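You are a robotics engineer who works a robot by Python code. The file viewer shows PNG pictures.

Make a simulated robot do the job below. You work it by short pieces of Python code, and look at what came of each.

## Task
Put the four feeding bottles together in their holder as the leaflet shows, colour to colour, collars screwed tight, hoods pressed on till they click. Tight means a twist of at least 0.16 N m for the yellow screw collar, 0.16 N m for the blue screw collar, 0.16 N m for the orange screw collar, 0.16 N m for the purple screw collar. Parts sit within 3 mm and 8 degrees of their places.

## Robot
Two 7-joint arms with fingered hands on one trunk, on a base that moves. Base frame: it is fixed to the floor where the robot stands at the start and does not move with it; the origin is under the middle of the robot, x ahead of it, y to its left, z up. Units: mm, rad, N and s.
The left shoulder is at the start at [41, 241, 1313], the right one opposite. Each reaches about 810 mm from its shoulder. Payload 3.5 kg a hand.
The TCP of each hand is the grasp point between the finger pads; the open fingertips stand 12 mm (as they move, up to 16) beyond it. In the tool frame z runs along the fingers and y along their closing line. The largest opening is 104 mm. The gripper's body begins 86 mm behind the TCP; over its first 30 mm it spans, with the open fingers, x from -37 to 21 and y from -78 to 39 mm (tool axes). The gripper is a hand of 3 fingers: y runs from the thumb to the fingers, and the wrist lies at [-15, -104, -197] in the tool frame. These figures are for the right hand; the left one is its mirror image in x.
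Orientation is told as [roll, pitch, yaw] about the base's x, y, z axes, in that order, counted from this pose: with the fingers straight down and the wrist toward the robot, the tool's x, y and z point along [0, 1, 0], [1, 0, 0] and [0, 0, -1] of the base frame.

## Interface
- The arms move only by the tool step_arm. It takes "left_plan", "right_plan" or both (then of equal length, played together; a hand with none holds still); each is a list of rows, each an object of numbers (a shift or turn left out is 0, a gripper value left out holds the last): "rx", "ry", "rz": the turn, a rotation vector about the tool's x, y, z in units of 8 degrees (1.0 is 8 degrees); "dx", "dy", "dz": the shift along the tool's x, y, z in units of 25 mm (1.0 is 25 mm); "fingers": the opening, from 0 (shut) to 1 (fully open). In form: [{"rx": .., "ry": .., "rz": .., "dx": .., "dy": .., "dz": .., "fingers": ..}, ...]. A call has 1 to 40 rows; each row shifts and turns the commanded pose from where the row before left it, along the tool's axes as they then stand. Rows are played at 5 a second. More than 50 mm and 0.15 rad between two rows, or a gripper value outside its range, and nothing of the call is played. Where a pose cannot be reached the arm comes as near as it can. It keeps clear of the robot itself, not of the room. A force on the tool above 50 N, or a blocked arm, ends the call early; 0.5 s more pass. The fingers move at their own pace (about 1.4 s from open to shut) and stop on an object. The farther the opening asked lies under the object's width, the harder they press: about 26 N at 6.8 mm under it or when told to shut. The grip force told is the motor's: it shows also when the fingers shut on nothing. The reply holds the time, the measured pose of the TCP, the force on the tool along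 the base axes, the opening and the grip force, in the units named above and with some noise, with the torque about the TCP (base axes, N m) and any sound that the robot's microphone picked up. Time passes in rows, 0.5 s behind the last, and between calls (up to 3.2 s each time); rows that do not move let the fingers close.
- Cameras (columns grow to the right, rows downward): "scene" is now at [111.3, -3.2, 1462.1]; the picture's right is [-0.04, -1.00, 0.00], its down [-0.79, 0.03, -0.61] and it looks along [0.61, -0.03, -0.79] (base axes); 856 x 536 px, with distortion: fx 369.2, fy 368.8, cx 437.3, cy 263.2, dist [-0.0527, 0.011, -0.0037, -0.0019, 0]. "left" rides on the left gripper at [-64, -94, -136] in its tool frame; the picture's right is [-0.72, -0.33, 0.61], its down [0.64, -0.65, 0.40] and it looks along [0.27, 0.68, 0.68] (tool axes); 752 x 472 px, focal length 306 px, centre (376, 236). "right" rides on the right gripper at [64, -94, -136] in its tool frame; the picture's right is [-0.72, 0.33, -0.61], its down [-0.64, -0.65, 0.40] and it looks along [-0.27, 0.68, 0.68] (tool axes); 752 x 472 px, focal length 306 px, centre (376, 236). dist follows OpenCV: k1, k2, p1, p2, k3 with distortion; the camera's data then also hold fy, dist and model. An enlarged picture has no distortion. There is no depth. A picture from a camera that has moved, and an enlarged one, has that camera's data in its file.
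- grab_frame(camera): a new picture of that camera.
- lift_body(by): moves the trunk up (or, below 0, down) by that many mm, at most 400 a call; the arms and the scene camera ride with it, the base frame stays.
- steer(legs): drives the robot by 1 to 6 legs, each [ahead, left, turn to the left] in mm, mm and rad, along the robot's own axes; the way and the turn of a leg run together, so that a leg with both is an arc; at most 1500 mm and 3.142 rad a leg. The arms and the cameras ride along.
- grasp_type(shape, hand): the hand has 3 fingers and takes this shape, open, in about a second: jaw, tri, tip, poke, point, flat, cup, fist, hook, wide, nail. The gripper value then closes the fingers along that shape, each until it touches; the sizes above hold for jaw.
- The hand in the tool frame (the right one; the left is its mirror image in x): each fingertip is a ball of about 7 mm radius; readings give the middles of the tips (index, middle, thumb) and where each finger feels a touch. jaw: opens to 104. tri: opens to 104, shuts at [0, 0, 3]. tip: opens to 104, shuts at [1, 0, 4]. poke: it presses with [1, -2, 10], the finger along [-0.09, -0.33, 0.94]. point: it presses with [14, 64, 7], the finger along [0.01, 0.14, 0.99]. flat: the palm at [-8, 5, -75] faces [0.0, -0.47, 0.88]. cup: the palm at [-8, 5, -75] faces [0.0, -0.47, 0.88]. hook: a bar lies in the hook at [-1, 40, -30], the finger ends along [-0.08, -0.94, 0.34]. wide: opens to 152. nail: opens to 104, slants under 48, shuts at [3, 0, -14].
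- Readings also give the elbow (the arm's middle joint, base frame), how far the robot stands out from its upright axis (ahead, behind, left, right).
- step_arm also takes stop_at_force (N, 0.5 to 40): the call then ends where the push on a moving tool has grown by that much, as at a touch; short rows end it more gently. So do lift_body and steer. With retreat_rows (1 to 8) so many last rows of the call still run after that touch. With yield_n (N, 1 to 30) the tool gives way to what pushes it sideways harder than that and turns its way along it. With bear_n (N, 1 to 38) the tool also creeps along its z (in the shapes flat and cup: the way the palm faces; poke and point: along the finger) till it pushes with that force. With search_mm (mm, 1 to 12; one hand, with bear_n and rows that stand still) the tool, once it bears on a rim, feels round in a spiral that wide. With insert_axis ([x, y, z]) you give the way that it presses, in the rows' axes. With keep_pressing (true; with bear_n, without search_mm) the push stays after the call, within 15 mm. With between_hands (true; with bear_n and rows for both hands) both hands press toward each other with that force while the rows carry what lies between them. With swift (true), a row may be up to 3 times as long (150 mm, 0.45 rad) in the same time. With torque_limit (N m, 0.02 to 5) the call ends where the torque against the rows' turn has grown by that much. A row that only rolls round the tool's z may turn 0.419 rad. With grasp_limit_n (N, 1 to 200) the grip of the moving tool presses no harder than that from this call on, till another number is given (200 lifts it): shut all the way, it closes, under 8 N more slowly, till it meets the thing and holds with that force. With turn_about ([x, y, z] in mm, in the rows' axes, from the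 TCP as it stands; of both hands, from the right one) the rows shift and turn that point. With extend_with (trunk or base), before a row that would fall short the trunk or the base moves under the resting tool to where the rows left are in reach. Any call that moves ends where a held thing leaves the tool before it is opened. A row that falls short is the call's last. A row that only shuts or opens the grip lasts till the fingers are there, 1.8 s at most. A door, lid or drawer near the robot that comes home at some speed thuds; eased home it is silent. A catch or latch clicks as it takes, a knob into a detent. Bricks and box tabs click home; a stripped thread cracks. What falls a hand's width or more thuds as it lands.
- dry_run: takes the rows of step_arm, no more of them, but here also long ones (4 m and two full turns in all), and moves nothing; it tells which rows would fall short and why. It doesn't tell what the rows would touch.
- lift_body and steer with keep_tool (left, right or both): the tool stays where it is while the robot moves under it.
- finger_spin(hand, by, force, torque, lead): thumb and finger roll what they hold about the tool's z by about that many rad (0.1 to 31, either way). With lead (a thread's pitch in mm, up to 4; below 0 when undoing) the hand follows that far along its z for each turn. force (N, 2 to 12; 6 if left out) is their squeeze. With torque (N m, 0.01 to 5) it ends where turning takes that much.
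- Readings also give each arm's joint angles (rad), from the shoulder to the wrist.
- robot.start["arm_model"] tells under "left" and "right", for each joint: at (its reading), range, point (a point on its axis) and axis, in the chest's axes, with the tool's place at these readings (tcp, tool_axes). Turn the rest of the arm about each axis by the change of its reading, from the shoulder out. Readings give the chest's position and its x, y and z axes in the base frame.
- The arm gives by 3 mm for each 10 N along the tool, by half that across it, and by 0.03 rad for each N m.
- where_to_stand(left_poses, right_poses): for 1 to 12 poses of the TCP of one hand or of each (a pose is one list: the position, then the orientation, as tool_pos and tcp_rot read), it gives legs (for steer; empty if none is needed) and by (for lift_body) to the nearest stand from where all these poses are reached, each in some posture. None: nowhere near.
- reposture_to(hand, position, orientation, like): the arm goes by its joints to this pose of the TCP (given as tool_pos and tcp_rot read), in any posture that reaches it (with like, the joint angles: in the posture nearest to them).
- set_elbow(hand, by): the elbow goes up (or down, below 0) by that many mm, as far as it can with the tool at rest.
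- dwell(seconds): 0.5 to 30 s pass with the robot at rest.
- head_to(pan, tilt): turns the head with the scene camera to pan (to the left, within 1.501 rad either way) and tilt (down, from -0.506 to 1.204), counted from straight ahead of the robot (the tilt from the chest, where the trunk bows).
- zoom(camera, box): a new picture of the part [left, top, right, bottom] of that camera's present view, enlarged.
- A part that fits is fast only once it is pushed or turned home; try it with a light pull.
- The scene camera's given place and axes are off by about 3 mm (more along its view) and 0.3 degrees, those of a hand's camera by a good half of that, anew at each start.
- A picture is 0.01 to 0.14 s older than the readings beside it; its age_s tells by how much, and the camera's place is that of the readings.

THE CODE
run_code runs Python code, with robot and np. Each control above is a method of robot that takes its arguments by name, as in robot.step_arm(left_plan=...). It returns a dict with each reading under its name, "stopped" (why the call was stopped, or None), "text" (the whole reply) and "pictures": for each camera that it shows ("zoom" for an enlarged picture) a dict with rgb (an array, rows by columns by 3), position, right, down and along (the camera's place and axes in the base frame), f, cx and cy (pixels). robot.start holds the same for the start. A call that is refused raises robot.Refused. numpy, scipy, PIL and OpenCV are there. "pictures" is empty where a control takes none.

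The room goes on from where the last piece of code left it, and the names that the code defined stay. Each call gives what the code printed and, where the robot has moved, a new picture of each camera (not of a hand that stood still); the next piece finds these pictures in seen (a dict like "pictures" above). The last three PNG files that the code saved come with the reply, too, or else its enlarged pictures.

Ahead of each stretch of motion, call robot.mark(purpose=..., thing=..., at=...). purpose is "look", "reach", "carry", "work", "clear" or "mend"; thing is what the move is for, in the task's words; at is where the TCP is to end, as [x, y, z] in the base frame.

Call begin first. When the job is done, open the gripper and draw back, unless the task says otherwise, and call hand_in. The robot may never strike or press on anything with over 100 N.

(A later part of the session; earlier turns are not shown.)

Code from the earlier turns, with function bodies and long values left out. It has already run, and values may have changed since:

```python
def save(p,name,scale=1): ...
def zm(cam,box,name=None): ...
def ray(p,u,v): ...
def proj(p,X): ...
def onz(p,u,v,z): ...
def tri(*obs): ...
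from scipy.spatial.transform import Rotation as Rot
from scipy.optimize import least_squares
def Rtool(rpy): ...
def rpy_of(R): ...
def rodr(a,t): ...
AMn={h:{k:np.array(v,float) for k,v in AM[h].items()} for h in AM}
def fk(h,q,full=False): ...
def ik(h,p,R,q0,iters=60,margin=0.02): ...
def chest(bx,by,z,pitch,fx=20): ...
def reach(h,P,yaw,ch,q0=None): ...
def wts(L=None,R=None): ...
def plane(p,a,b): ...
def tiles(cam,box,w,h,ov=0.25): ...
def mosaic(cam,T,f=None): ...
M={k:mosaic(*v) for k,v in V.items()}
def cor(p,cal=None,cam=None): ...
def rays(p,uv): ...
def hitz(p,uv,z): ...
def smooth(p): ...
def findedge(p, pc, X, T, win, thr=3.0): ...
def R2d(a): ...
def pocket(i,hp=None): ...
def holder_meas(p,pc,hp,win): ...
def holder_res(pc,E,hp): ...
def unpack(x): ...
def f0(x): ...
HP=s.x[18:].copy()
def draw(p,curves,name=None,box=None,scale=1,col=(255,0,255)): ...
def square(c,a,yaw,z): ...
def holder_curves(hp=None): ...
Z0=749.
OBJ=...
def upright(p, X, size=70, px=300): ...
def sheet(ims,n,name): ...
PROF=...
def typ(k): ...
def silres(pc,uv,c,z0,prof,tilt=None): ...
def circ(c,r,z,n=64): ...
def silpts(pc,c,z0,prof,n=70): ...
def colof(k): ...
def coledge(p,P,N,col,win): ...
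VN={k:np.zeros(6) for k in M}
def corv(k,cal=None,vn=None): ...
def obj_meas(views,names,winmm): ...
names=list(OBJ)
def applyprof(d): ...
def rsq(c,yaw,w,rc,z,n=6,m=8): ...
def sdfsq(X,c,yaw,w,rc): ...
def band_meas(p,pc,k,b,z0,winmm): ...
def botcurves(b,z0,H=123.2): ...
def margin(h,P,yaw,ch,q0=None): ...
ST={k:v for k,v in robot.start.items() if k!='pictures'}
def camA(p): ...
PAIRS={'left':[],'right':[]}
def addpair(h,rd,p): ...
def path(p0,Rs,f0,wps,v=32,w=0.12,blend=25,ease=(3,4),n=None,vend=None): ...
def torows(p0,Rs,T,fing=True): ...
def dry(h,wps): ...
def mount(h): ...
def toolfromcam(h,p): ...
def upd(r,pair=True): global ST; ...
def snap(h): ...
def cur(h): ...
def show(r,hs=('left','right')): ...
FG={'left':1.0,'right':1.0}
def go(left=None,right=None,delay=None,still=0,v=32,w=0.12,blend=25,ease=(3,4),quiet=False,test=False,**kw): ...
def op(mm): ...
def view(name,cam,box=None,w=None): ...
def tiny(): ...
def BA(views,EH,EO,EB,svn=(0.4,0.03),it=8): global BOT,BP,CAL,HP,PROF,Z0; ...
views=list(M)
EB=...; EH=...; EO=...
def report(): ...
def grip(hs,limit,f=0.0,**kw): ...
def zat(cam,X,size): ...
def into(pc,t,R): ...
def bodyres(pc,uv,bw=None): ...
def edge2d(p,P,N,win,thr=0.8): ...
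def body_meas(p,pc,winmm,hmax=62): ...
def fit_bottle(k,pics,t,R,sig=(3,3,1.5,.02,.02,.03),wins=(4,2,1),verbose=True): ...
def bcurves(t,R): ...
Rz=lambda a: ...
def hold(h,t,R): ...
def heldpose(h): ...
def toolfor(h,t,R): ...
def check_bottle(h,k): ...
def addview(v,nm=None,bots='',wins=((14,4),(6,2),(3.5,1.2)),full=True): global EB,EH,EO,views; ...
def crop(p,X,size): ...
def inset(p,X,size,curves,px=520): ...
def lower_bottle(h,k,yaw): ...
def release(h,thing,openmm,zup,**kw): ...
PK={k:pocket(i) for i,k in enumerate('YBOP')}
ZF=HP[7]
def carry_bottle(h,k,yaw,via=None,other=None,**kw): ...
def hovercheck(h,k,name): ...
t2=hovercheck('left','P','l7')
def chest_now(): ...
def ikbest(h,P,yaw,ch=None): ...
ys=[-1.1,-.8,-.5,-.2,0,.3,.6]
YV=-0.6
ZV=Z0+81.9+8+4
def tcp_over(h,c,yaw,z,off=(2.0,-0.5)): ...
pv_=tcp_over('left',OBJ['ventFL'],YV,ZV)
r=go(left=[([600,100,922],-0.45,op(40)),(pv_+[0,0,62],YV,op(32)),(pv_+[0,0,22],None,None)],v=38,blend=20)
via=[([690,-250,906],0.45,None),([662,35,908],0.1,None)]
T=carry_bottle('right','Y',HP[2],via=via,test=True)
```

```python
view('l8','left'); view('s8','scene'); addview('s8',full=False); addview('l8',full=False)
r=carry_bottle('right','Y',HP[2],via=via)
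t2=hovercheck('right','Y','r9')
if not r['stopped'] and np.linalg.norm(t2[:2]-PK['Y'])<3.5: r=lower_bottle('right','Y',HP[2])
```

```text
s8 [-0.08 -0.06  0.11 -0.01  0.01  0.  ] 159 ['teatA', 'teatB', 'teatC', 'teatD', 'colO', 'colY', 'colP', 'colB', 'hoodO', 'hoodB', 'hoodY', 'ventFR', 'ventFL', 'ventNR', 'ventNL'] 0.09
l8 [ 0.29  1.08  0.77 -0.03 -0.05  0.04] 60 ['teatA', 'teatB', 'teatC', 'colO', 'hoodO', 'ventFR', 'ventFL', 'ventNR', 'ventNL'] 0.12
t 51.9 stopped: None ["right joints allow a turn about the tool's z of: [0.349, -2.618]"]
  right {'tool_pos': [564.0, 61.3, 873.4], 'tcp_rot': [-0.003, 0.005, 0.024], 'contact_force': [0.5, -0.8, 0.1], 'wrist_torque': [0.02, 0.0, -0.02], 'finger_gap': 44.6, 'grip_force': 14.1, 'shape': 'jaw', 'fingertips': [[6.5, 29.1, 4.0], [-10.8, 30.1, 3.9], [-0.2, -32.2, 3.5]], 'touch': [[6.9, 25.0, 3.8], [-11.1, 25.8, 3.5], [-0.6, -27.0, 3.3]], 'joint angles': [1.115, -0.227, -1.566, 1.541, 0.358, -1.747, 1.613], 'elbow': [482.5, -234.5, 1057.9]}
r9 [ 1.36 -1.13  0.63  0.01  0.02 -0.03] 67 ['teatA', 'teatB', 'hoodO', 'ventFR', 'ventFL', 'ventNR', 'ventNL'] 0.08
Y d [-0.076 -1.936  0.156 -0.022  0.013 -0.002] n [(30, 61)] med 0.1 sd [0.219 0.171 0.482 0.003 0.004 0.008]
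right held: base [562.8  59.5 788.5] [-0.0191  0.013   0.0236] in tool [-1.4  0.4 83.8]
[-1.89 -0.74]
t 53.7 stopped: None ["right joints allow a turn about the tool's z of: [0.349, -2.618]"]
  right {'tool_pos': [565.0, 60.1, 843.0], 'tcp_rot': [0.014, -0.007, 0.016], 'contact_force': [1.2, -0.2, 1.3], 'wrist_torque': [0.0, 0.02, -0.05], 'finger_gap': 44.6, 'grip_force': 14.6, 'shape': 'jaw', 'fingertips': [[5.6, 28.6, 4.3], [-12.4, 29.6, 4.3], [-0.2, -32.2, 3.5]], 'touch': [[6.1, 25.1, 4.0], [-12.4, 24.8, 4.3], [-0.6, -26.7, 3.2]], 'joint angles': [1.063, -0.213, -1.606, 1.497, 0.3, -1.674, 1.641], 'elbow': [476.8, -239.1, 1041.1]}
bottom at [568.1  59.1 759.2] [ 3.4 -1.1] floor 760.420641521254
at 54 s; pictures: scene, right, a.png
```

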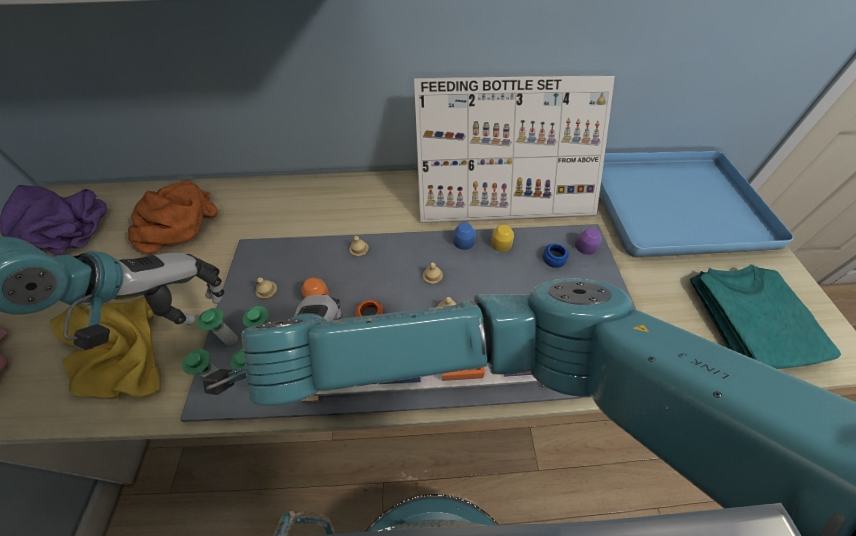

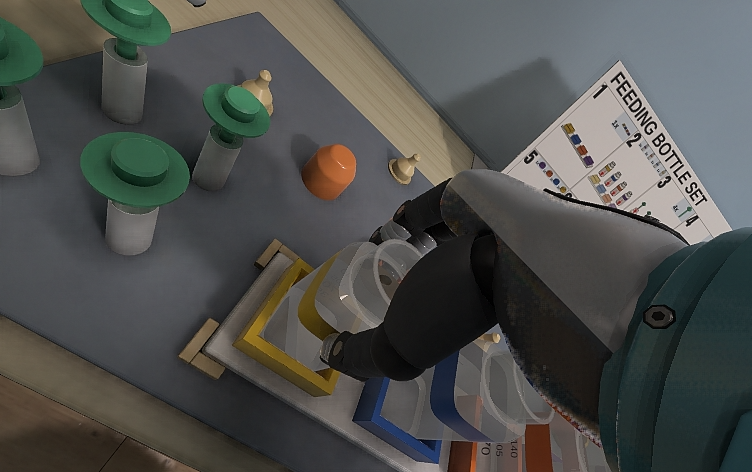

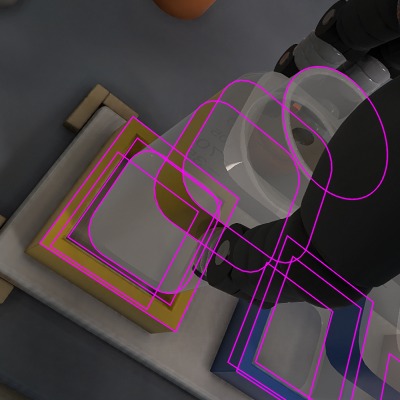

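```python
RD={'l0':(456.6,122.1,1081.3),'r0':(417.7,-221.3,1082.1),'l1':(635.2,32.1,1082.4),'r1':(596.4,-311.2,1083.7),'l2':(635.4,32.2,983.2),'r2':(596.3,-311.4,983.7),'r3':(718.3,-239.3,903.1),'r4':(573.9,-148.7,873.3),'r5':(709.9,-426.4,898.6),'r9':(564.0,61.3,873.4),'l3':(826.0,153.6,904.9),'l6':(566.6,-44.0,873.5),'l7':(573.2,-255.1,871.7),'l8':(628.3,262.0,863.8)}
BA(views,EH,EO,EB,svn=(0.6,0.04),it=5); report()
def truetool(v):
    c=M[v]['cam']; return toolfromcam(c,cor(M[v],{c:VN[v]}))
for v in sorted(RD):
    a=toolfromcam(M[v]['cam'],M[v])[0]; b=truetool(v)[0]; print(v,'cam-reg',(a-b).round(1),'read-reg',(np.array(RD[v])-b).round(1))
for h in PAIRS: print(h,mount(h)[0].round(2),np.std([a for a,b in PAIRS[h]],0).round(2))
pv=corv('r9')
ims=[upright(pv,[*OBJ[k],Z0+65],70,400)['rgb'] for k in ('ventFL','ventNL','ventFR')]
sheet(ims,3,'a.png')
```

```text
med 0.088 step 0.034 HP [564.298, 60.272, 0.021, 104.987, 34.742, 27.007, 784.19, 760.541] Z0 748.82 sd [0.67, 0.77, 1.02, 0.03, 0.04, 0.04, 0.74, 0.6, 0.9, 0.04, 0.03, 0.04, 0.75, 0.6, 0.9, 0.04, 0.03, 0.04, 0.53, 0.5, 0.0, 0.03, 0.03, 0.04, 1.07, 1.07, 1.08]
{'scene': [0.56, -1.22, -3.13, -0.09, 0.34, -0.25], 'left': [3.14, 0.25, -0.31, -0.08, 0.03, -0.12], 'right': [0.23, -0.64, -4.59, 0.1, 0.24, 0.11]}
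{'s0': [0.12, 0.27, -0.15, 0.01, 0.0, -0.0], 'l0': [0.01, 0.42, 0.18, 0.02, -0.03, -0.02], 'r0': [0.39, 0.76, 0.21, -0.0, -0.0, -0.01], 's1': [-0.06, -0.07, -0.04, -0.0, 0.0, -0.01], 'l1': [-0.27, 0.24, -0.08, -0.02, -0.0, -0.03], 'r1': [-0.63, 0.63, -0.17, -0.06, -0.04, 0.03], 'l2': [0.51, -0.38, -0.55, 0.02, 0.05, -0.0], 'r2': [-0.95, 0.39, -0.39, -0.06, -0.01, 0.04], 's2': [0.04, -0.13, 0.09, -0.0, -0.0, 0.0], 'l3': [-0.45, -0.21, 0.36, 0.01, -0.02, 0.01], 'r3': [-0.15, -0.48, -0.28, 0.01, 0.01, -0.0], 's3': [-0.01, -0.11, -0.05, -0.01, 0.0, 0.0], 'r4': [-0.15, -0.4, 0.39, 0.05, 0.01, -0.05], 'r5': [0.46, -0.25, -0.44, 0.06, 0.03, 0.02], 'l6': [0.42, -0.25, -0.1, -0.03, 0.04, 0.02], 'l7': [-0.02, -0.74, -0.4, 0.0, -0.01, -0.01], 's8': [-0.06, -0.04, 0.08, -0.0, 0.0, 0.0], 'l8': [0.46, 0.97, 0.58, -0.02, -0.02, 0.02], 'r9': [1.07, -0.79, 0.34, 0.02, 0.02, -0.02]}
{'teatA': [734.3, 224.7], 'teatB': [835.3, 48.6], 'teatC': [758.3, -108.1], 'teatD': [677.2, -134.5], 'colO': [666.8, 12.3], 'colY': [667.5, -322.5], 'colP': [563.9, -376.7], 'colB': [792.8, -369.9], 'hoodO': [715.5, 120.2], 'hoodB': [848.4, -180.0], 'hoodY': [839.4, -262.0], 'hoodP': [823.8, -449.2], 'ventFR': [626.7, 189.2], 'ventFL': [625.1, 264.2], 'ventNR': [551.7, 187.6], 'ventNL': [550.1, 262.6]}
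{'P': [753.455, -10.891, -0.443], 'O': [718.019, -240.997, -0.443], 'B': [825.47, 155.259, 0.512], 'Y': [708.133, -427.165, -0.884]} [26.07 12.16 65.7  85.57]
teat [[20.2, 0.0], [20.2, 2.6], [15.0, 2.7], [15.0, 13.9], [7.4, 23.9], [4.9, 29.0], [5.7, 35.6], [3.0, 39.6]]
col [[25.2, 0.0], [25.2, 19.3], [20.8, 19.3], [20.8, 24.1], [19.6, 25.6]]
hood [[23.9, 0.0], [22.6, 30.8], [14.6, 44.4]]
vent [[20.3, 79.4], [20.3, 81.9], [10.5, 81.9], [10.5, 89.9], [9.3, 91.4]]
l0 cam-reg [ 0.1 -0.3  0.2] read-reg [ 0.4  0.2 -1.4]
l1 cam-reg [ 0.2 -0.3 -0.1] read-reg [-0.2  0.1  0. ]
l2 cam-reg [ 0.3  0.9 -0.1] read-reg [ 0.3  0.  -0.3]
l3 cam-reg [-0.4 -0.6 -0.2] read-reg [-0.5 -1.2  1. ]
l6 cam-reg [0.1 0.5 0.2] read-reg [-0.1 -0.6  0.2]
l7 cam-reg [-0.2  0.6 -0.6] read-reg [ 0.8 -0.5  0.2]
l8 cam-reg [ 0.  -0.7  1. ] read-reg [ 0.6 -1.1 -0.7]
r0 cam-reg [0.2 0.8 0.2] read-reg [ 0.5  0.3 -0.5]
r1 cam-reg [ 0.9 -0.1  0.6] read-reg [0.3 0.4 1.7]
r2 cam-reg [ 1.  -0.5  0.6] read-reg [ 0.2 -0.1 -0.1]
r3 cam-reg [-0.3 -0.4 -0.3] read-reg [0.2 0.8 0.2]
r4 cam-reg [-0.6 -0.3  0.1] read-reg [-0.5  0.1  0.7]
r5 cam-reg [-0.1 -0.1 -0.8] read-reg [ 0.2 -0.3  0.2]
r9 cam-reg [-1.2  0.3 -0.8] read-reg [-0.   0.6  0.3]
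left [ -64.24  -93.99 -136.39] [0.05 0.3  0.9 ]
right [  64.03  -93.9  -135.91] [0.55 0.35 0.9 ]
at 54 s; pictures: a.png
```

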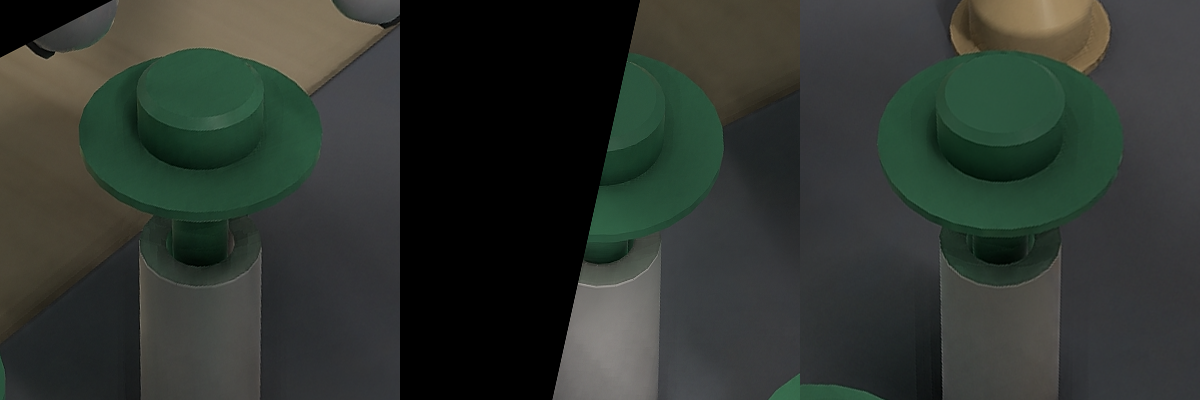

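```python
REG={}
def cur(h):
    p=snap(h); a,R=toolfromcam(h,p)
    if h in REG and np.linalg.norm(REG[h][0]-p['position'])<0.25: return REG[h][1].copy(),REG[h][2]
    b=np.array(ST[h+'_tool_pos'],float)
    if np.linalg.norm(a-b)<3.5: a=(a+b)/2
    return a,R
r=release('right','yellow feeding bottle',64,916)
robot.mark(purpose='clear',thing='yellow feeding bottle',at=[690,-430,920])
r=go(right=[([620,-150,930],0.25,op(50)),([690,-430,920],0.4,op(44))],v=40)
view('s10','scene'); addview('s10',full=False)
SEAT={}
pv=corv('s10'); ims=[]
for k in 'YBOP':
    SEAT[k]=fit_bottle(k,[pv],np.r_[PK[k],ZF],Rz(HP[2]),sig=(1.5,1.5,.3,.004,.004,.03),wins=(3,1.5,1)); ims.append(inset(pv,np.r_[PK[k],ZF+65],130,bcurves(*SEAT[k]),380))
sheet(ims,4,'a.png')
```

```text
t 56.0 stopped: None ["right joints allow a turn about the tool's z of: [0.524, -2.793]"]
  right {'tool_pos': [567.0, 59.2, 914.5], 'tcp_rot': [0.014, -0.007, 0.018], 'contact_force': [-0.6, -0.8, 0.5], 'wrist_torque': [-0.02, -0.01, 0.0], 'finger_gap': 63.9, 'grip_force': 0.0, 'shape': 'jaw', 'fingertips': [[5.4, 39.2, 3.3], [-10.9, 38.9, 4.0], [-0.1, -40.6, 3.0]], 'joint angles': [1.216, -0.225, -1.538, 1.618, 0.452, -1.81, 1.655], 'elbow': [497.5, -234.4, 1078.4]}
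t 59.7 stopped: None ["right joints allow a turn about the tool's z of: [2.793, -2.793]"]
  right {'tool_pos': [690.1, -429.9, 921.3], 'tcp_rot': [0.001, -0.005, 0.399], 'contact_force': [0.4, 0.3, 0.1], 'wrist_torque': [-0.01, 0.0, 0.0], 'finger_gap': 44.8, 'grip_force': 0.0, 'shape': 'jaw', 'fingertips': [[6.6, 28.8, 3.7], [-11.4, 29.5, 3.8], [-0.1, -30.3, 3.1]], 'joint angles': [1.358, 1.262, -1.478, 1.831, 1.251, -0.742, 0.265], 'elbow': [354.0, -610.1, 1176.6]}
s10 [ 0.01 -0.08  0.06 -0.    0.    0.  ] 154 ['teatA', 'teatB', 'teatC', 'teatD', 'colO', 'colY', 'colP', 'colB', 'hoodO', 'hoodB', 'hoodY', 'hoodP', 'ventFR', 'ventFL', 'ventNR', 'ventNL'] 0.09
Y d [-1.234  0.693  0.018  0.002  0.003 -0.021] n [(45, 52)] med 0.18 sd [0.277 0.205 0.297 0.003 0.003 0.01 ]
B d [ 0.473 -0.577 -0.007  0.001 -0.001 -0.001] n [(25, 48)] med 0.07 sd [0.303 0.117 0.298 0.003 0.003 0.008]
O d [-0.448  0.257 -0.007 -0.001 -0.001  0.013] n [(27, 48)] med 0.1 sd [0.314 0.123 0.297 0.003 0.003 0.008]
P d [0.254 0.276 0.03  0.    0.001 0.003] n [(25, 27)] med 0.14 sd [0.35  0.281 0.297 0.004 0.004 0.014]
at 60 s; pictures: scene, right, a.png
```

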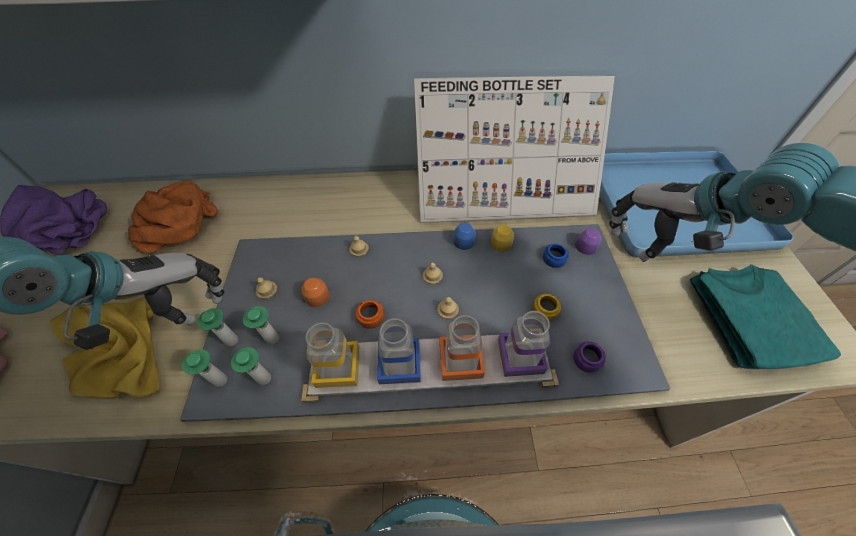

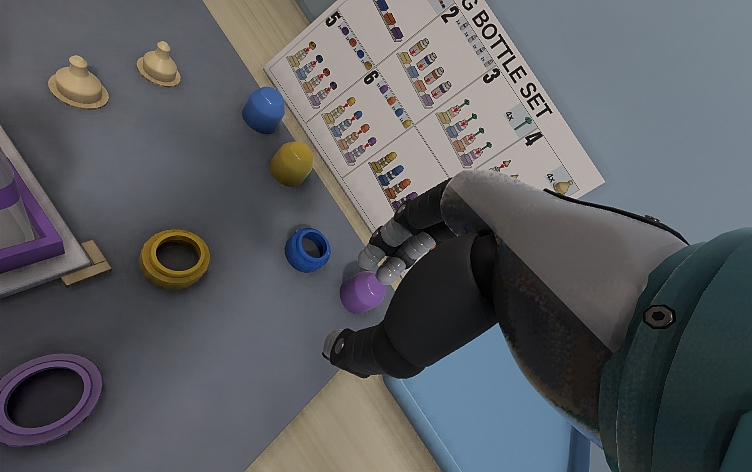

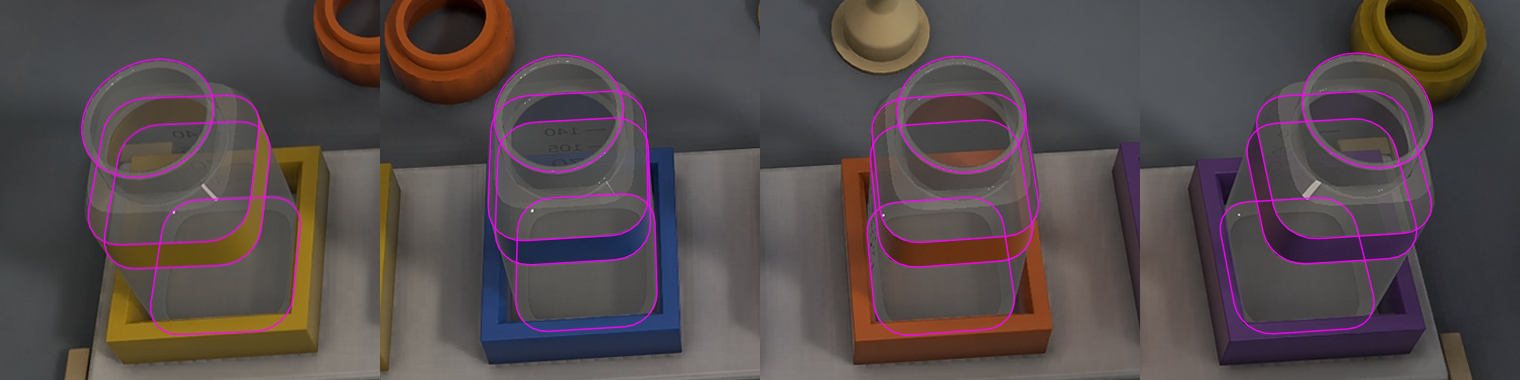

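```python
def setreg(v):
    c=M[v]['cam']; p,R=truetool(v); REG[c]=(M[v]['position'].copy(),p,R)
def rimfit(pics,c,z,r=20.3,wins=(2,1),fix=(2,2,.5,.3)):
    x0=np.r_[c,z,r]; x=x0.copy()
    for wm in wins:
        E=[]
        for p in pics:
            X=circ(x[:2],x[3],x[2],60)[:-1]; a=proj(p,X); n=proj(p,X+np.c_[X[:,:2]-x[:2],np.zeros(60)]*.02)-a; n/=np.linalg.norm(n,axis=1)[:,None]
            uv,ok=edge2d(p,a,n,max(2.5,wm*p['f']/np.mean((X-p['position'])@p['along']))); E.append(uv[ok])
        s=least_squares(lambda x:np.r_[np.concatenate([(np.linalg.norm(hitz(p,e,x[2])[:,:2]-x[:2],axis=1)-x[3])/.3 for p,e in zip(pics,E)]),(x-x0)/fix],x,loss='cauchy'); x=s.x
    return x,np.median(abs(s.fun))*.3
NECK={}
for k in 'YBOP':
    t,R=SEAT[k]; c=t+R@[0,0,122.6]; x,e=rimfit([corv('s10')]+([corv('s8')] if k!='Y' else []),c[:2],c[2],wins=(1,.7),fix=(2,2,.05,.3)); NECK[k]=c[:2]; print(k,c.round(1),x.round(1),round(e,2))
ZN=ZF+122.6
PK={k:pocket(i) for i,k in enumerate('YBOP')}
setreg('l8')
ZV=Z0+81.9+8+4
pv_=tcp_over('left',OBJ['ventFL'],YV,ZV); print(pv_,cur('left')[0])
robot.mark(purpose='reach',thing='green vent',at=pv_.round().tolist())
r=go(left=[(pv_+[0,0,8],YV,None),(pv_,None,None)],v=6,blend=3,ease=(0,1),stop_at_force=2.5)
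print(cur('left')[0]-pv_)
if not r['stopped']: r=grip(['left'],9)
z=zat('left',[*OBJ['ventFL'],Z0+80],70); draw(z,[circ(OBJ['ventFL'],r_,Z0+h) for r_,h in PROF['vent']],'a.png');
```

```text
Y [563.9  60.7 883. ] [563.1  60.3 883.   20.3] 0.02
B [567.2 -45.4 883. ] [566.6 -45.6 883.   20.3] 0.04
O [ 568.5 -149.4  883. ] [ 567.8 -149.2  883.    20.3] 0.04
P [ 571.5 -254.4  883.1] [ 570.8 -254.1  883.1   20.3] 0.06
[624.35372719 262.21932097 842.71752988] [627.72813829 262.1204617  865.98829741]
t 61.1 stopped: None ["left joints allow a turn about the tool's z of: [0.0, 0.0]"]
  left {'tool_pos': [623.5, 262.4, 842.6], 'tcp_rot': [0.006, 0.003, -0.606], 'contact_force': [-0.2, 0.1, -0.3], 'wrist_torque': [0.0, -0.03, -0.02], 'finger_gap': 31.2, 'grip_force': 0.1, 'shape': 'jaw', 'fingertips': [[-6.0, 23.0, 3.8], [11.1, 22.5, 3.8], [-0.2, -23.1, 3.2]], 'joint angles': [1.246, 1.358, -1.649, 1.848, 1.384, -0.466, -0.103], 'elbow': [322.4, 438.8, 1172.1]}
[-0.61471923  0.94967863 -0.62813546]
t 62.2 stopped: None ["left joints allow a turn about the tool's z of: [0.0, 0.0]"]
  left {'tool_pos': [623.9, 262.3, 843.1], 'tcp_rot': [0.006, 0.001, -0.606], 'contact_force': [0.2, 0.5, 1.5], 'mean force': [0.14, -0.02, 0.19], 'wrist_torque': [0.01, 0.01, -0.01], 'finger_gap': 21.0, 'grip_force': 8.7, 'shape': 'jaw', 'fingertips': [[-5.8, 16.7, 3.3], [10.5, 18.5, 3.5], [-0.6, -18.2, 2.4]], 'touch': [[-4.0, 18.3, 12.3], [6.5, 16.9, 12.3], [-0.6, -13.5, 4.6]], 'joint angles': [1.246, 1.358, -1.649, 1.848, 1.384, -0.466, -0.103], 'elbow': [322.4, 438.8, 1172.1]}
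at 62 s; pictures: scene, left, a.png
```

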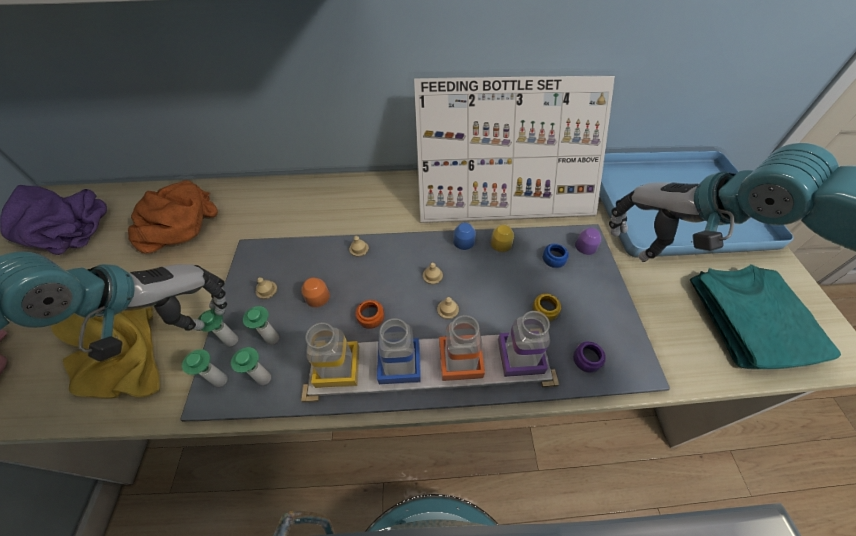

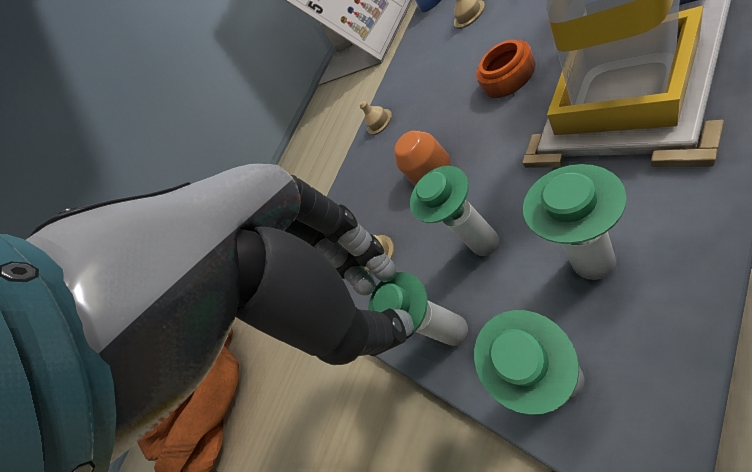

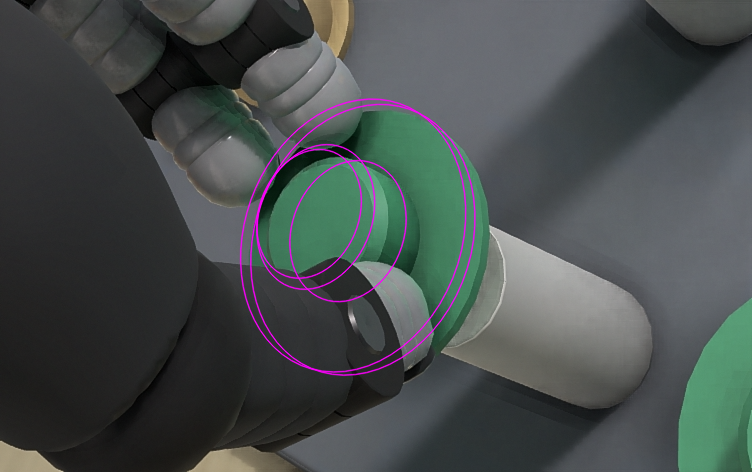

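```python
robot.mark(purpose='mend',thing='green vent',at=(pv_+[0,0,2]).round().tolist())
r=robot.step_arm(left_plan=[{'fingers':op(27)},{'dz':-2.0/25},{'dz':0.}]); upd(r); FG['left']=op(27); show(r,['left']); print(cur('left')[0]-pv_)
r=grip(['left'],9)
z=zat('left',[*OBJ['ventFL'],Z0+80],70); draw(z,[circ(OBJ['ventFL'],r_,Z0+h) for r_,h in PROF['vent']],'a.png');
```

```text
t 63.6 stopped: None ["left joints allow a turn about the tool's z of: [0.0, 0.0]"]
  left {'tool_pos': [624.3, 262.6, 844.0], 'tcp_rot': [0.006, 0.003, -0.606], 'contact_force': [0.1, -0.2, 0.2], 'wrist_torque': [-0.03, -0.01, 0.02], 'finger_gap': 25.8, 'grip_force': 0.1, 'shape': 'jaw', 'fingertips': [[-5.9, 20.1, 3.8], [10.6, 20.9, 4.0], [-0.2, -20.7, 3.0]], 'joint angles': [1.25, 1.361, -1.646, 1.852, 1.386, -0.471, -0.103], 'elbow': [323.5, 438.8, 1170.6]}
[0.14382788 0.07862489 0.41140356]
t 64.9 stopped: None ["left joints allow a turn about the tool's z of: [0.0, 0.0]"]
  left {'tool_pos': [624.2, 262.7, 844.1], 'tcp_rot': [0.006, 0.003, -0.606], 'contact_force': [-0.6, -0.1, 0.6], 'mean force': [-0.11, -0.08, 0.26], 'wrist_torque': [0.01, 0.03, 0.0], 'finger_gap': 13.4, 'grip_force': 6.6, 'shape': 'jaw', 'fingertips': [[-5.7, 11.9, 4.1], [11.4, 13.9, 3.6], [0.1, -14.3, 3.1]], 'touch': [[-2.0, 9.0, 3.4], [9.4, 8.8, 4.6], [2.5, -9.6, 4.3]], 'joint angles': [1.25, 1.361, -1.646, 1.852, 1.386, -0.471, -0.103], 'elbow': [323.5, 438.8, 1170.6]}
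at 65 s; pictures: scene, left, a.png
```

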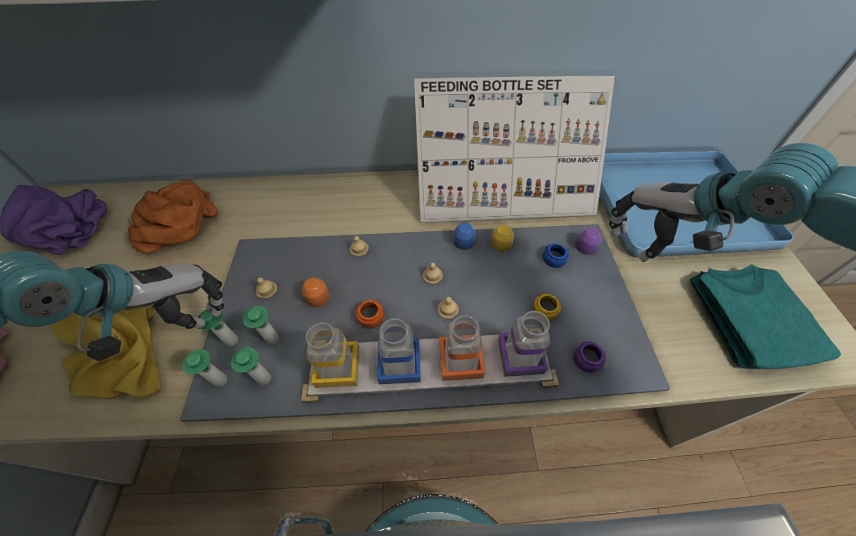

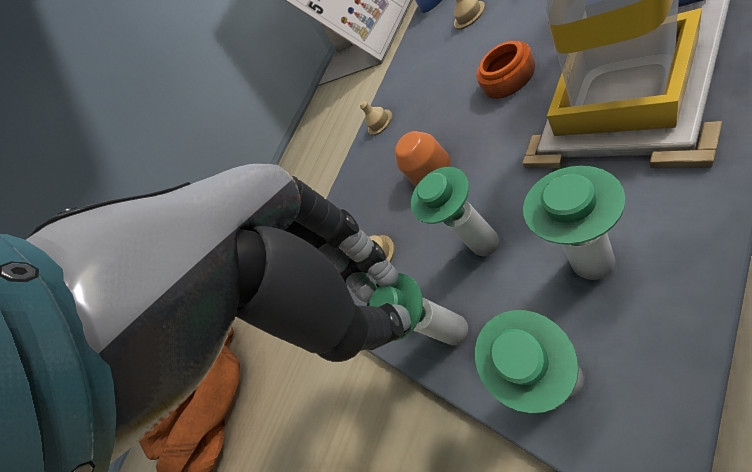

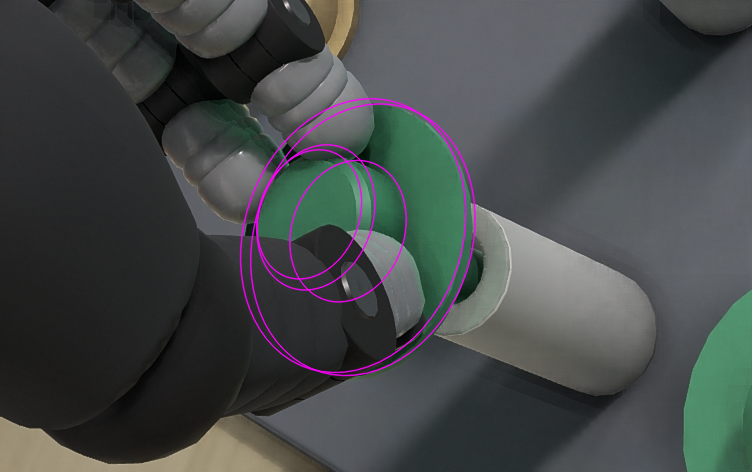

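```python
robot.mark(purpose='carry',thing='green vent',at=[*NECK['P'].round(),round(ZN+15.5)])
p,R=cur('left')
r=go(left=[(p+[0,0,100],None,None)],v=20,ease=(3,2))
p,R=cur('left')
z=zat('left',p+[0,0,-40],130); save(z,'a.png'); z2=zat('scene',p+[0,0,-55],170); save(z2,'b.png')
```

```text
t 66.8 stopped: stopped in row 7 (left hand): the held thing left the tool; the commanded pose is now the measured one ["left joints allow a turn about the tool's z of: [2.967, -2.793]", 'stopped in row 7 (left hand): the held thing left the tool; the commanded pose is now the measured one']
  left {'tool_pos': [625.2, 262.7, 915.2], 'tcp_rot': [0.004, 0.003, -0.606], 'contact_force': [-0.8, 0.0, 0.1], 'wrist_torque': [0.04, -0.02, 0.0], 'finger_gap': 1.1, 'grip_force': 0.0, 'shape': 'jaw', 'fingertips': [[-6.2, 6.2, 4.6], [10.7, 7.0, 4.1], [0.1, -11.0, 2.6]], 'joint angles': [1.342, 1.449, -1.531, 1.965, 1.471, -0.663, -0.105], 'elbow': [302.9, 447.7, 1190.5]}
at 67 s; pictures: scene, left, a.png, b.png
```

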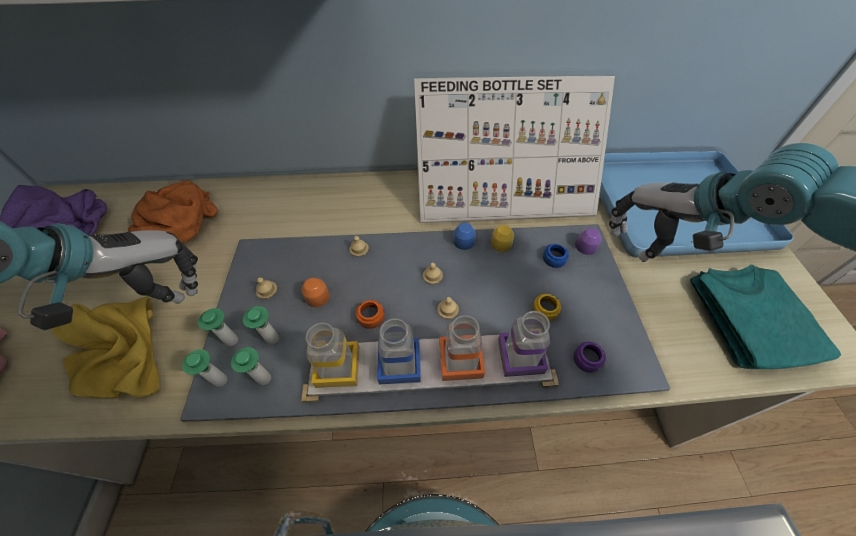

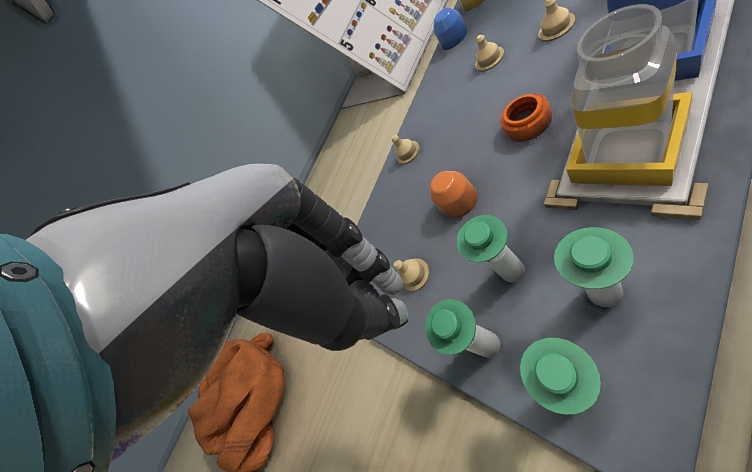

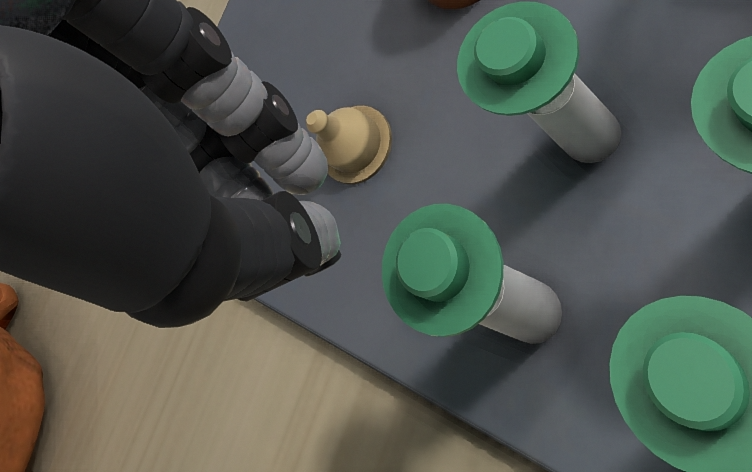

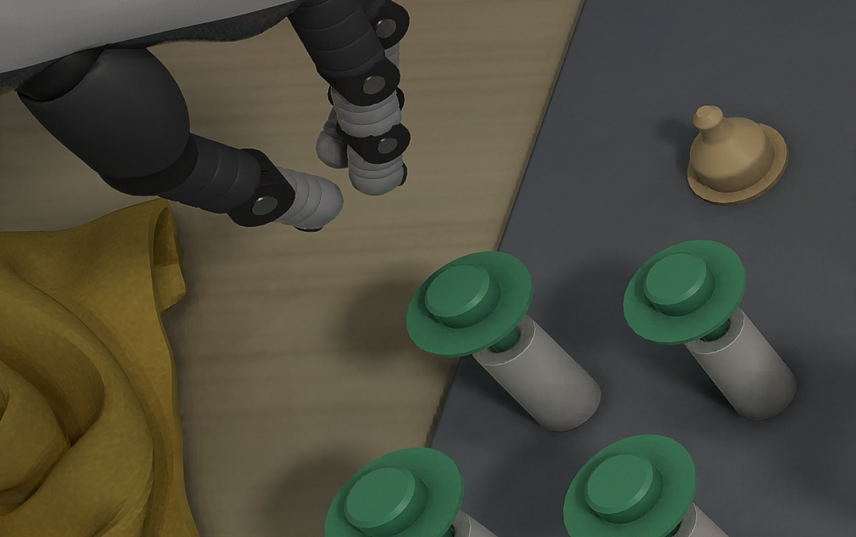

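```python
def fit_rev(k,pics,t,R=None,sig=(3,3,.5,.01,.01),wins=(4,2,1),prof=None,keep=None,verbose=True,col=None):
    """pose of a turned part (t: origin of its profile) from outlines"""
    R=np.eye(3) if R is None else R; prof=PROF[typ(k)] if prof is None else prof; col=colof(k) if col is None else col
    x=np.zeros(5); sig=np.array(sig,float); P=lambda x:(t+x[:3],Rot.from_rotvec(np.r_[x[3:],0]).as_matrix()@R); z2=np.zeros(2)
    for wm in wins:
        E=[]
        for p in pics:
            pc=into(p,*P(x)); Pp,N=silpts(pc,z2,0,prof,120); d=(np.array([0,0,prof[:,1].mean()])-pc['position'])@pc['along']
            uv,ok=coledge(p,Pp,N,col,max(3,wm*pc['f']/d))
            if keep is not None: ok&=keep(pc,Pp)
            E.append(uv[ok])
        def f(x):
            r=np.concatenate([silres(into(p,*P(x)),e,z2,0,prof) for p,e in zip(pics,E) if len(e)]+[np.zeros(1)])/.25
            return np.r_[np.sign(r)*np.sqrt(np.log1p(r*r))*.5,x/sig]
        s=least_squares(f,x,x_scale=sig); x=s.x
    if verbose: print(k,'d',x.round(3),'n',[len(e) for e in E],'med',(np.median(abs(s.fun))*.5).round(2),'sd',np.sqrt(np.diag(np.linalg.inv(s.jac.T@s.jac))).round(3))
    fit_rev.E=E
    return P(x)
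def rcurves(k,t,R,prof=None): return [circ([0,0],r,h)@R.T+t for r,h in (PROF[typ(k)] if prof is None else prof)]
VP=PROF['vent']-[0,PROF['vent'][0,1]]; ZD=Z0+PROF['vent'][0,1]   # vent profile from the disc's underside
names=[n for n in names]; static=[n for n in names if n!='ventFL']
view('l11','left'); addview('l11',nm=static,full=False); setreg('l11'); pv=corv('l11')
for k in ('ventFL','ventFR','ventNL','ventNR'):
    t,R=fit_rev(k,[pv,z2],np.r_[OBJ[k],ZD],prof=VP); OBJ[k]=t[:2]
pv_=tcp_over('left',OBJ['ventFL'],YV,ZD+1.25+3.0)
robot.mark(purpose='mend',thing='green vent',at=pv_.round().tolist())
r=go(left=[(pv_+[0,0,30],YV,op(48)),(pv_,None,None)],v=14,blend=6,ease=(1,3))
print(cur('left')[0]-pv_)
if np.linalg.norm(r['left_contact_force'])<2.5: r=grip(['left'],10)
z=zat('left',[*OBJ['ventFL'],Z0+80],70); z2=zat('scene',[*OBJ['ventFL'],Z0+80],90)
sheet([draw(q,rcurves('vent',np.r_[OBJ['ventFL'],ZD],np.eye(3),VP))[:472,:752] for q in (z,z2)],2,'a.png')
```

```text
l11 [-0.18  0.58  0.58 -0.02 -0.07 -0.09] 57 ['teatA', 'teatB', 'teatC', 'teatD', 'colO', 'hoodO', 'hoodB', 'ventFR', 'ventNR', 'ventNL'] 0.13
ventFL d [-0.206 -0.986 -0.051 -0.002  0.001] n [120, 110] med 0.06 sd [0.093 0.069 0.144 0.005 0.005]
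ventFR d [-0.    -0.03  -0.027  0.002  0.002] n [120, 110] med 0.07 sd [0.084 0.055 0.117 0.005 0.005]
ventNL d [-0.008  0.028 -0.114 -0.002  0.001] n [120, 74] med 0.09 sd [0.073 0.073 0.154 0.006 0.008]
ventNR d [-0.035 -0.041 -0.039 -0.001  0.002] n [113, 83] med 0.07 sd [0.073 0.055 0.114 0.006 0.008]
t 68.8 stopped: None ["left joints allow a turn about the tool's z of: [0.0, 0.0]"]
  left {'tool_pos': [623.9, 259.9, 833.2], 'tcp_rot': [0.004, 0.0, -0.601], 'contact_force': [-0.2, -0.4, -0.1], 'wrist_torque': [0.03, -0.03, -0.05], 'finger_gap': 46.2, 'grip_force': 0.0, 'shape': 'jaw', 'fingertips': [[-6.4, 30.6, 4.1], [10.6, 31.0, 4.4], [-0.3, -32.4, 3.1]], 'joint angles': [1.18, 1.342, -1.6, 1.836, 1.346, -0.454, -0.073], 'elbow': [322.6, 439.6, 1162.9]}
[ 0.55825759 -1.00515511  0.41909065]
t 70.1 stopped: None ["left joints allow a turn about the tool's z of: [0.0, 0.0]"]
  left {'tool_pos': [623.7, 260.2, 833.1], 'tcp_rot': [0.004, 0.002, -0.601], 'contact_force': [-1.3, 0.8, 0.8], 'mean force': [-0.25, 0.23, 0.18], 'wrist_torque': [0.02, 0.06, 0.02], 'finger_gap': 33.0, 'grip_force': 10.0, 'shape': 'jaw', 'fingertips': [[-6.0, 20.7, 3.9], [10.4, 23.9, 2.8], [-0.1, -25.4, 3.5]], 'touch': [[-5.7, 18.2, 0.0], [9.5, 19.1, 1.3], [-0.5, -20.0, 2.2]], 'joint angles': [1.18, 1.342, -1.6, 1.836, 1.344, -0.456, -0.072], 'elbow': [322.6, 439.6, 1162.9]}
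at 70 s; pictures: scene, left, a.png
```

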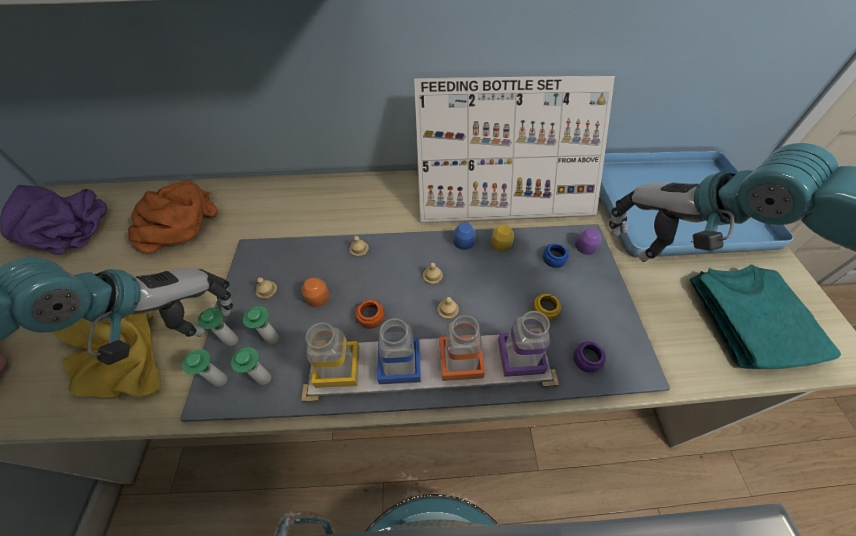

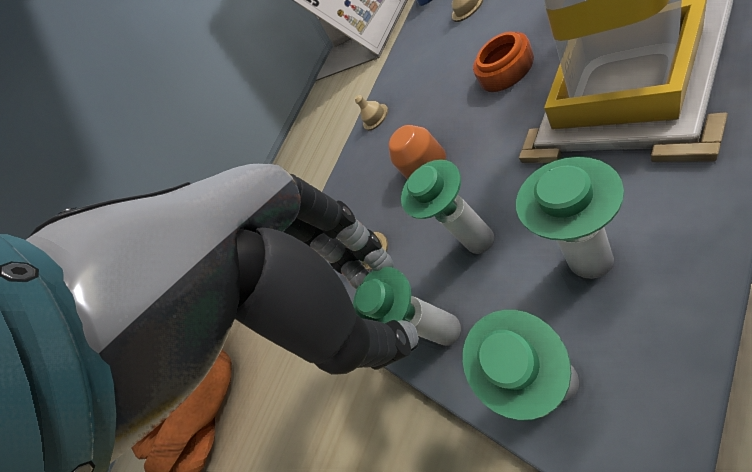

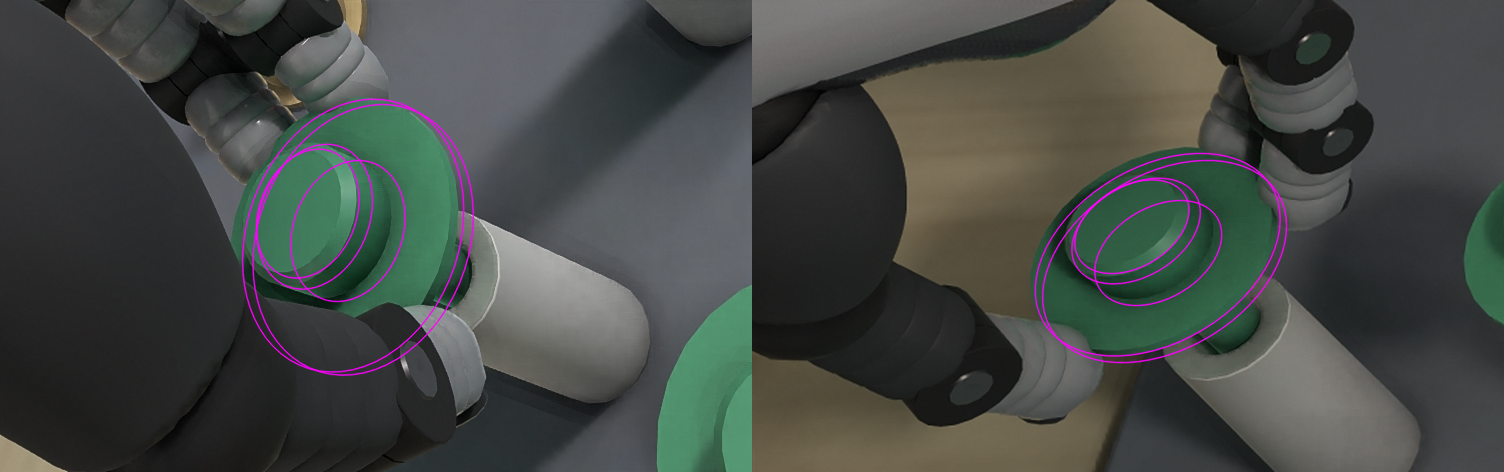

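```python
t,R=fit_rev('vent',[z,z2],np.r_[OBJ['ventFL'],ZD+2],prof=VP,sig=(2,2,2,.05,.05)); hold('left',t,R)
r=robot.dwell(seconds=1.0); upd(r); show(r,['left'])
z=zat('left',[*OBJ['ventFL'],Z0+80],70); z2=zat('scene',[*OBJ['ventFL'],Z0+80],90)
t,R=fit_rev('vent',[z,z2],t,R,prof=VP,sig=(2,2,2,.05,.05)); hold('left',t,R)
sheet([draw(q,rcurves('vent',t,R,VP))[:472,:752] for q in (z,z2)],2,'a.png')
```

```text
vent d [ 0.694  0.647 -0.473 -0.026 -0.013] n [60, 91] med 0.13 sd [0.158 0.105 0.189 0.007 0.007]
left held: base [625.6 263.8 829.7] [-0.026  -0.0127  0.0002] in tool [ 3.3 -0.9  3.1]
t 71.1 stopped: None []
Traceback (most recent call last):
  File "code46", line 3, in <module>
    r=robot.dwell(seconds=1.0); upd(r); show(r,['left'])
                                        ~~~~^^^^^^^^^^^^
  File "code22", line 20, in show
    print(' ',h,{k[len(h)+1:]:(np.array(v).tolist() if not isinstance(v,str) else v) for k,v in r.items() if k.startswith(h+'_')})
                               ~~~~~~~~^^^
ValueError: setting an array element with a sequence. The requested array has an inhomogeneous shape after 1 dimensions. The detected shape was (3,) + inhomogeneous part.
at 71 s; pictures: scene, left
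```

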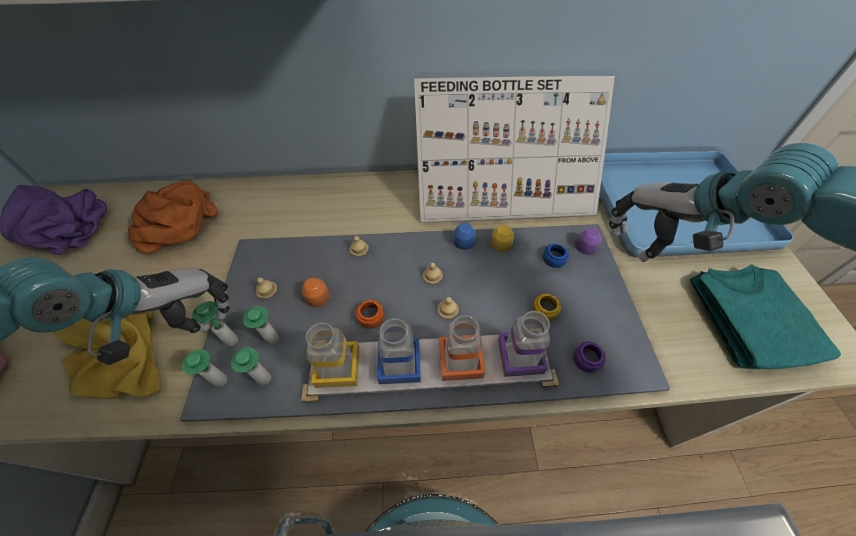

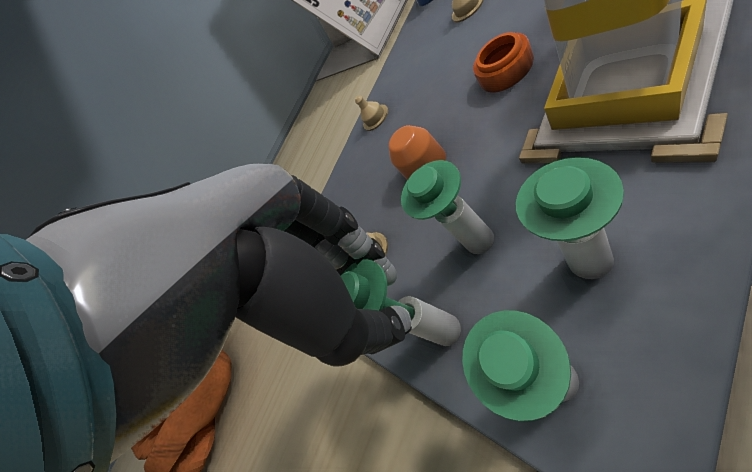

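```python
def show(r,hs=('left','right')):
    extra=[l for l in r['text'].split('\n') if not any(l.startswith(k) for k in ('clock','left_','right_','trunk travel','robot x','stands out','chest','head pan','stopped')) and 'joints allow' not in l]
    print('t',r.get('clock'),'stopped:',r['stopped'],extra or '')
    for h in hs:
        print(' ',h,'; '.join(l[len(h)+1:] for l in r['text'].split('\n') if l.startswith(h+'_') and not l.startswith(h+'_shape')))
show(r,['left'])
z=zat('left',[*OBJ['ventFL'],Z0+85],90); z2=zat('scene',[*OBJ['ventFL'],Z0+85],110)
sheet([q['rgb'][:472,:752] for q in (z,z2)],2,'a.png')
```

```text
t 71.1 stopped: None 
  left tool_pos: [623.8, 259.8, 833.2]; tcp_rot: [0.004, 0.0, -0.601]; contact_force: [-0.8, -0.8, 0.0]; mean force: [-0.46, -0.39, 0.05]; wrist_torque: [-0.02, 0.0, -0.01]; finger_gap: 21.6; grip_force: 4.7; fingertips: [[-5.5, 13.2, 2.9], [11.5, 14.8, 2.8], [-0.4, -15.6, 2.0]]; touch: [[-4.0, 18.2, -12.6], -, [1.8, -17.5, -14.0]]; joint angles: [1.18, 1.342, -1.6, 1.836, 1.342, -0.454, -0.072]; elbow: [322.6, 439.6, 1162.9]
at 71 s; pictures: a.png
```

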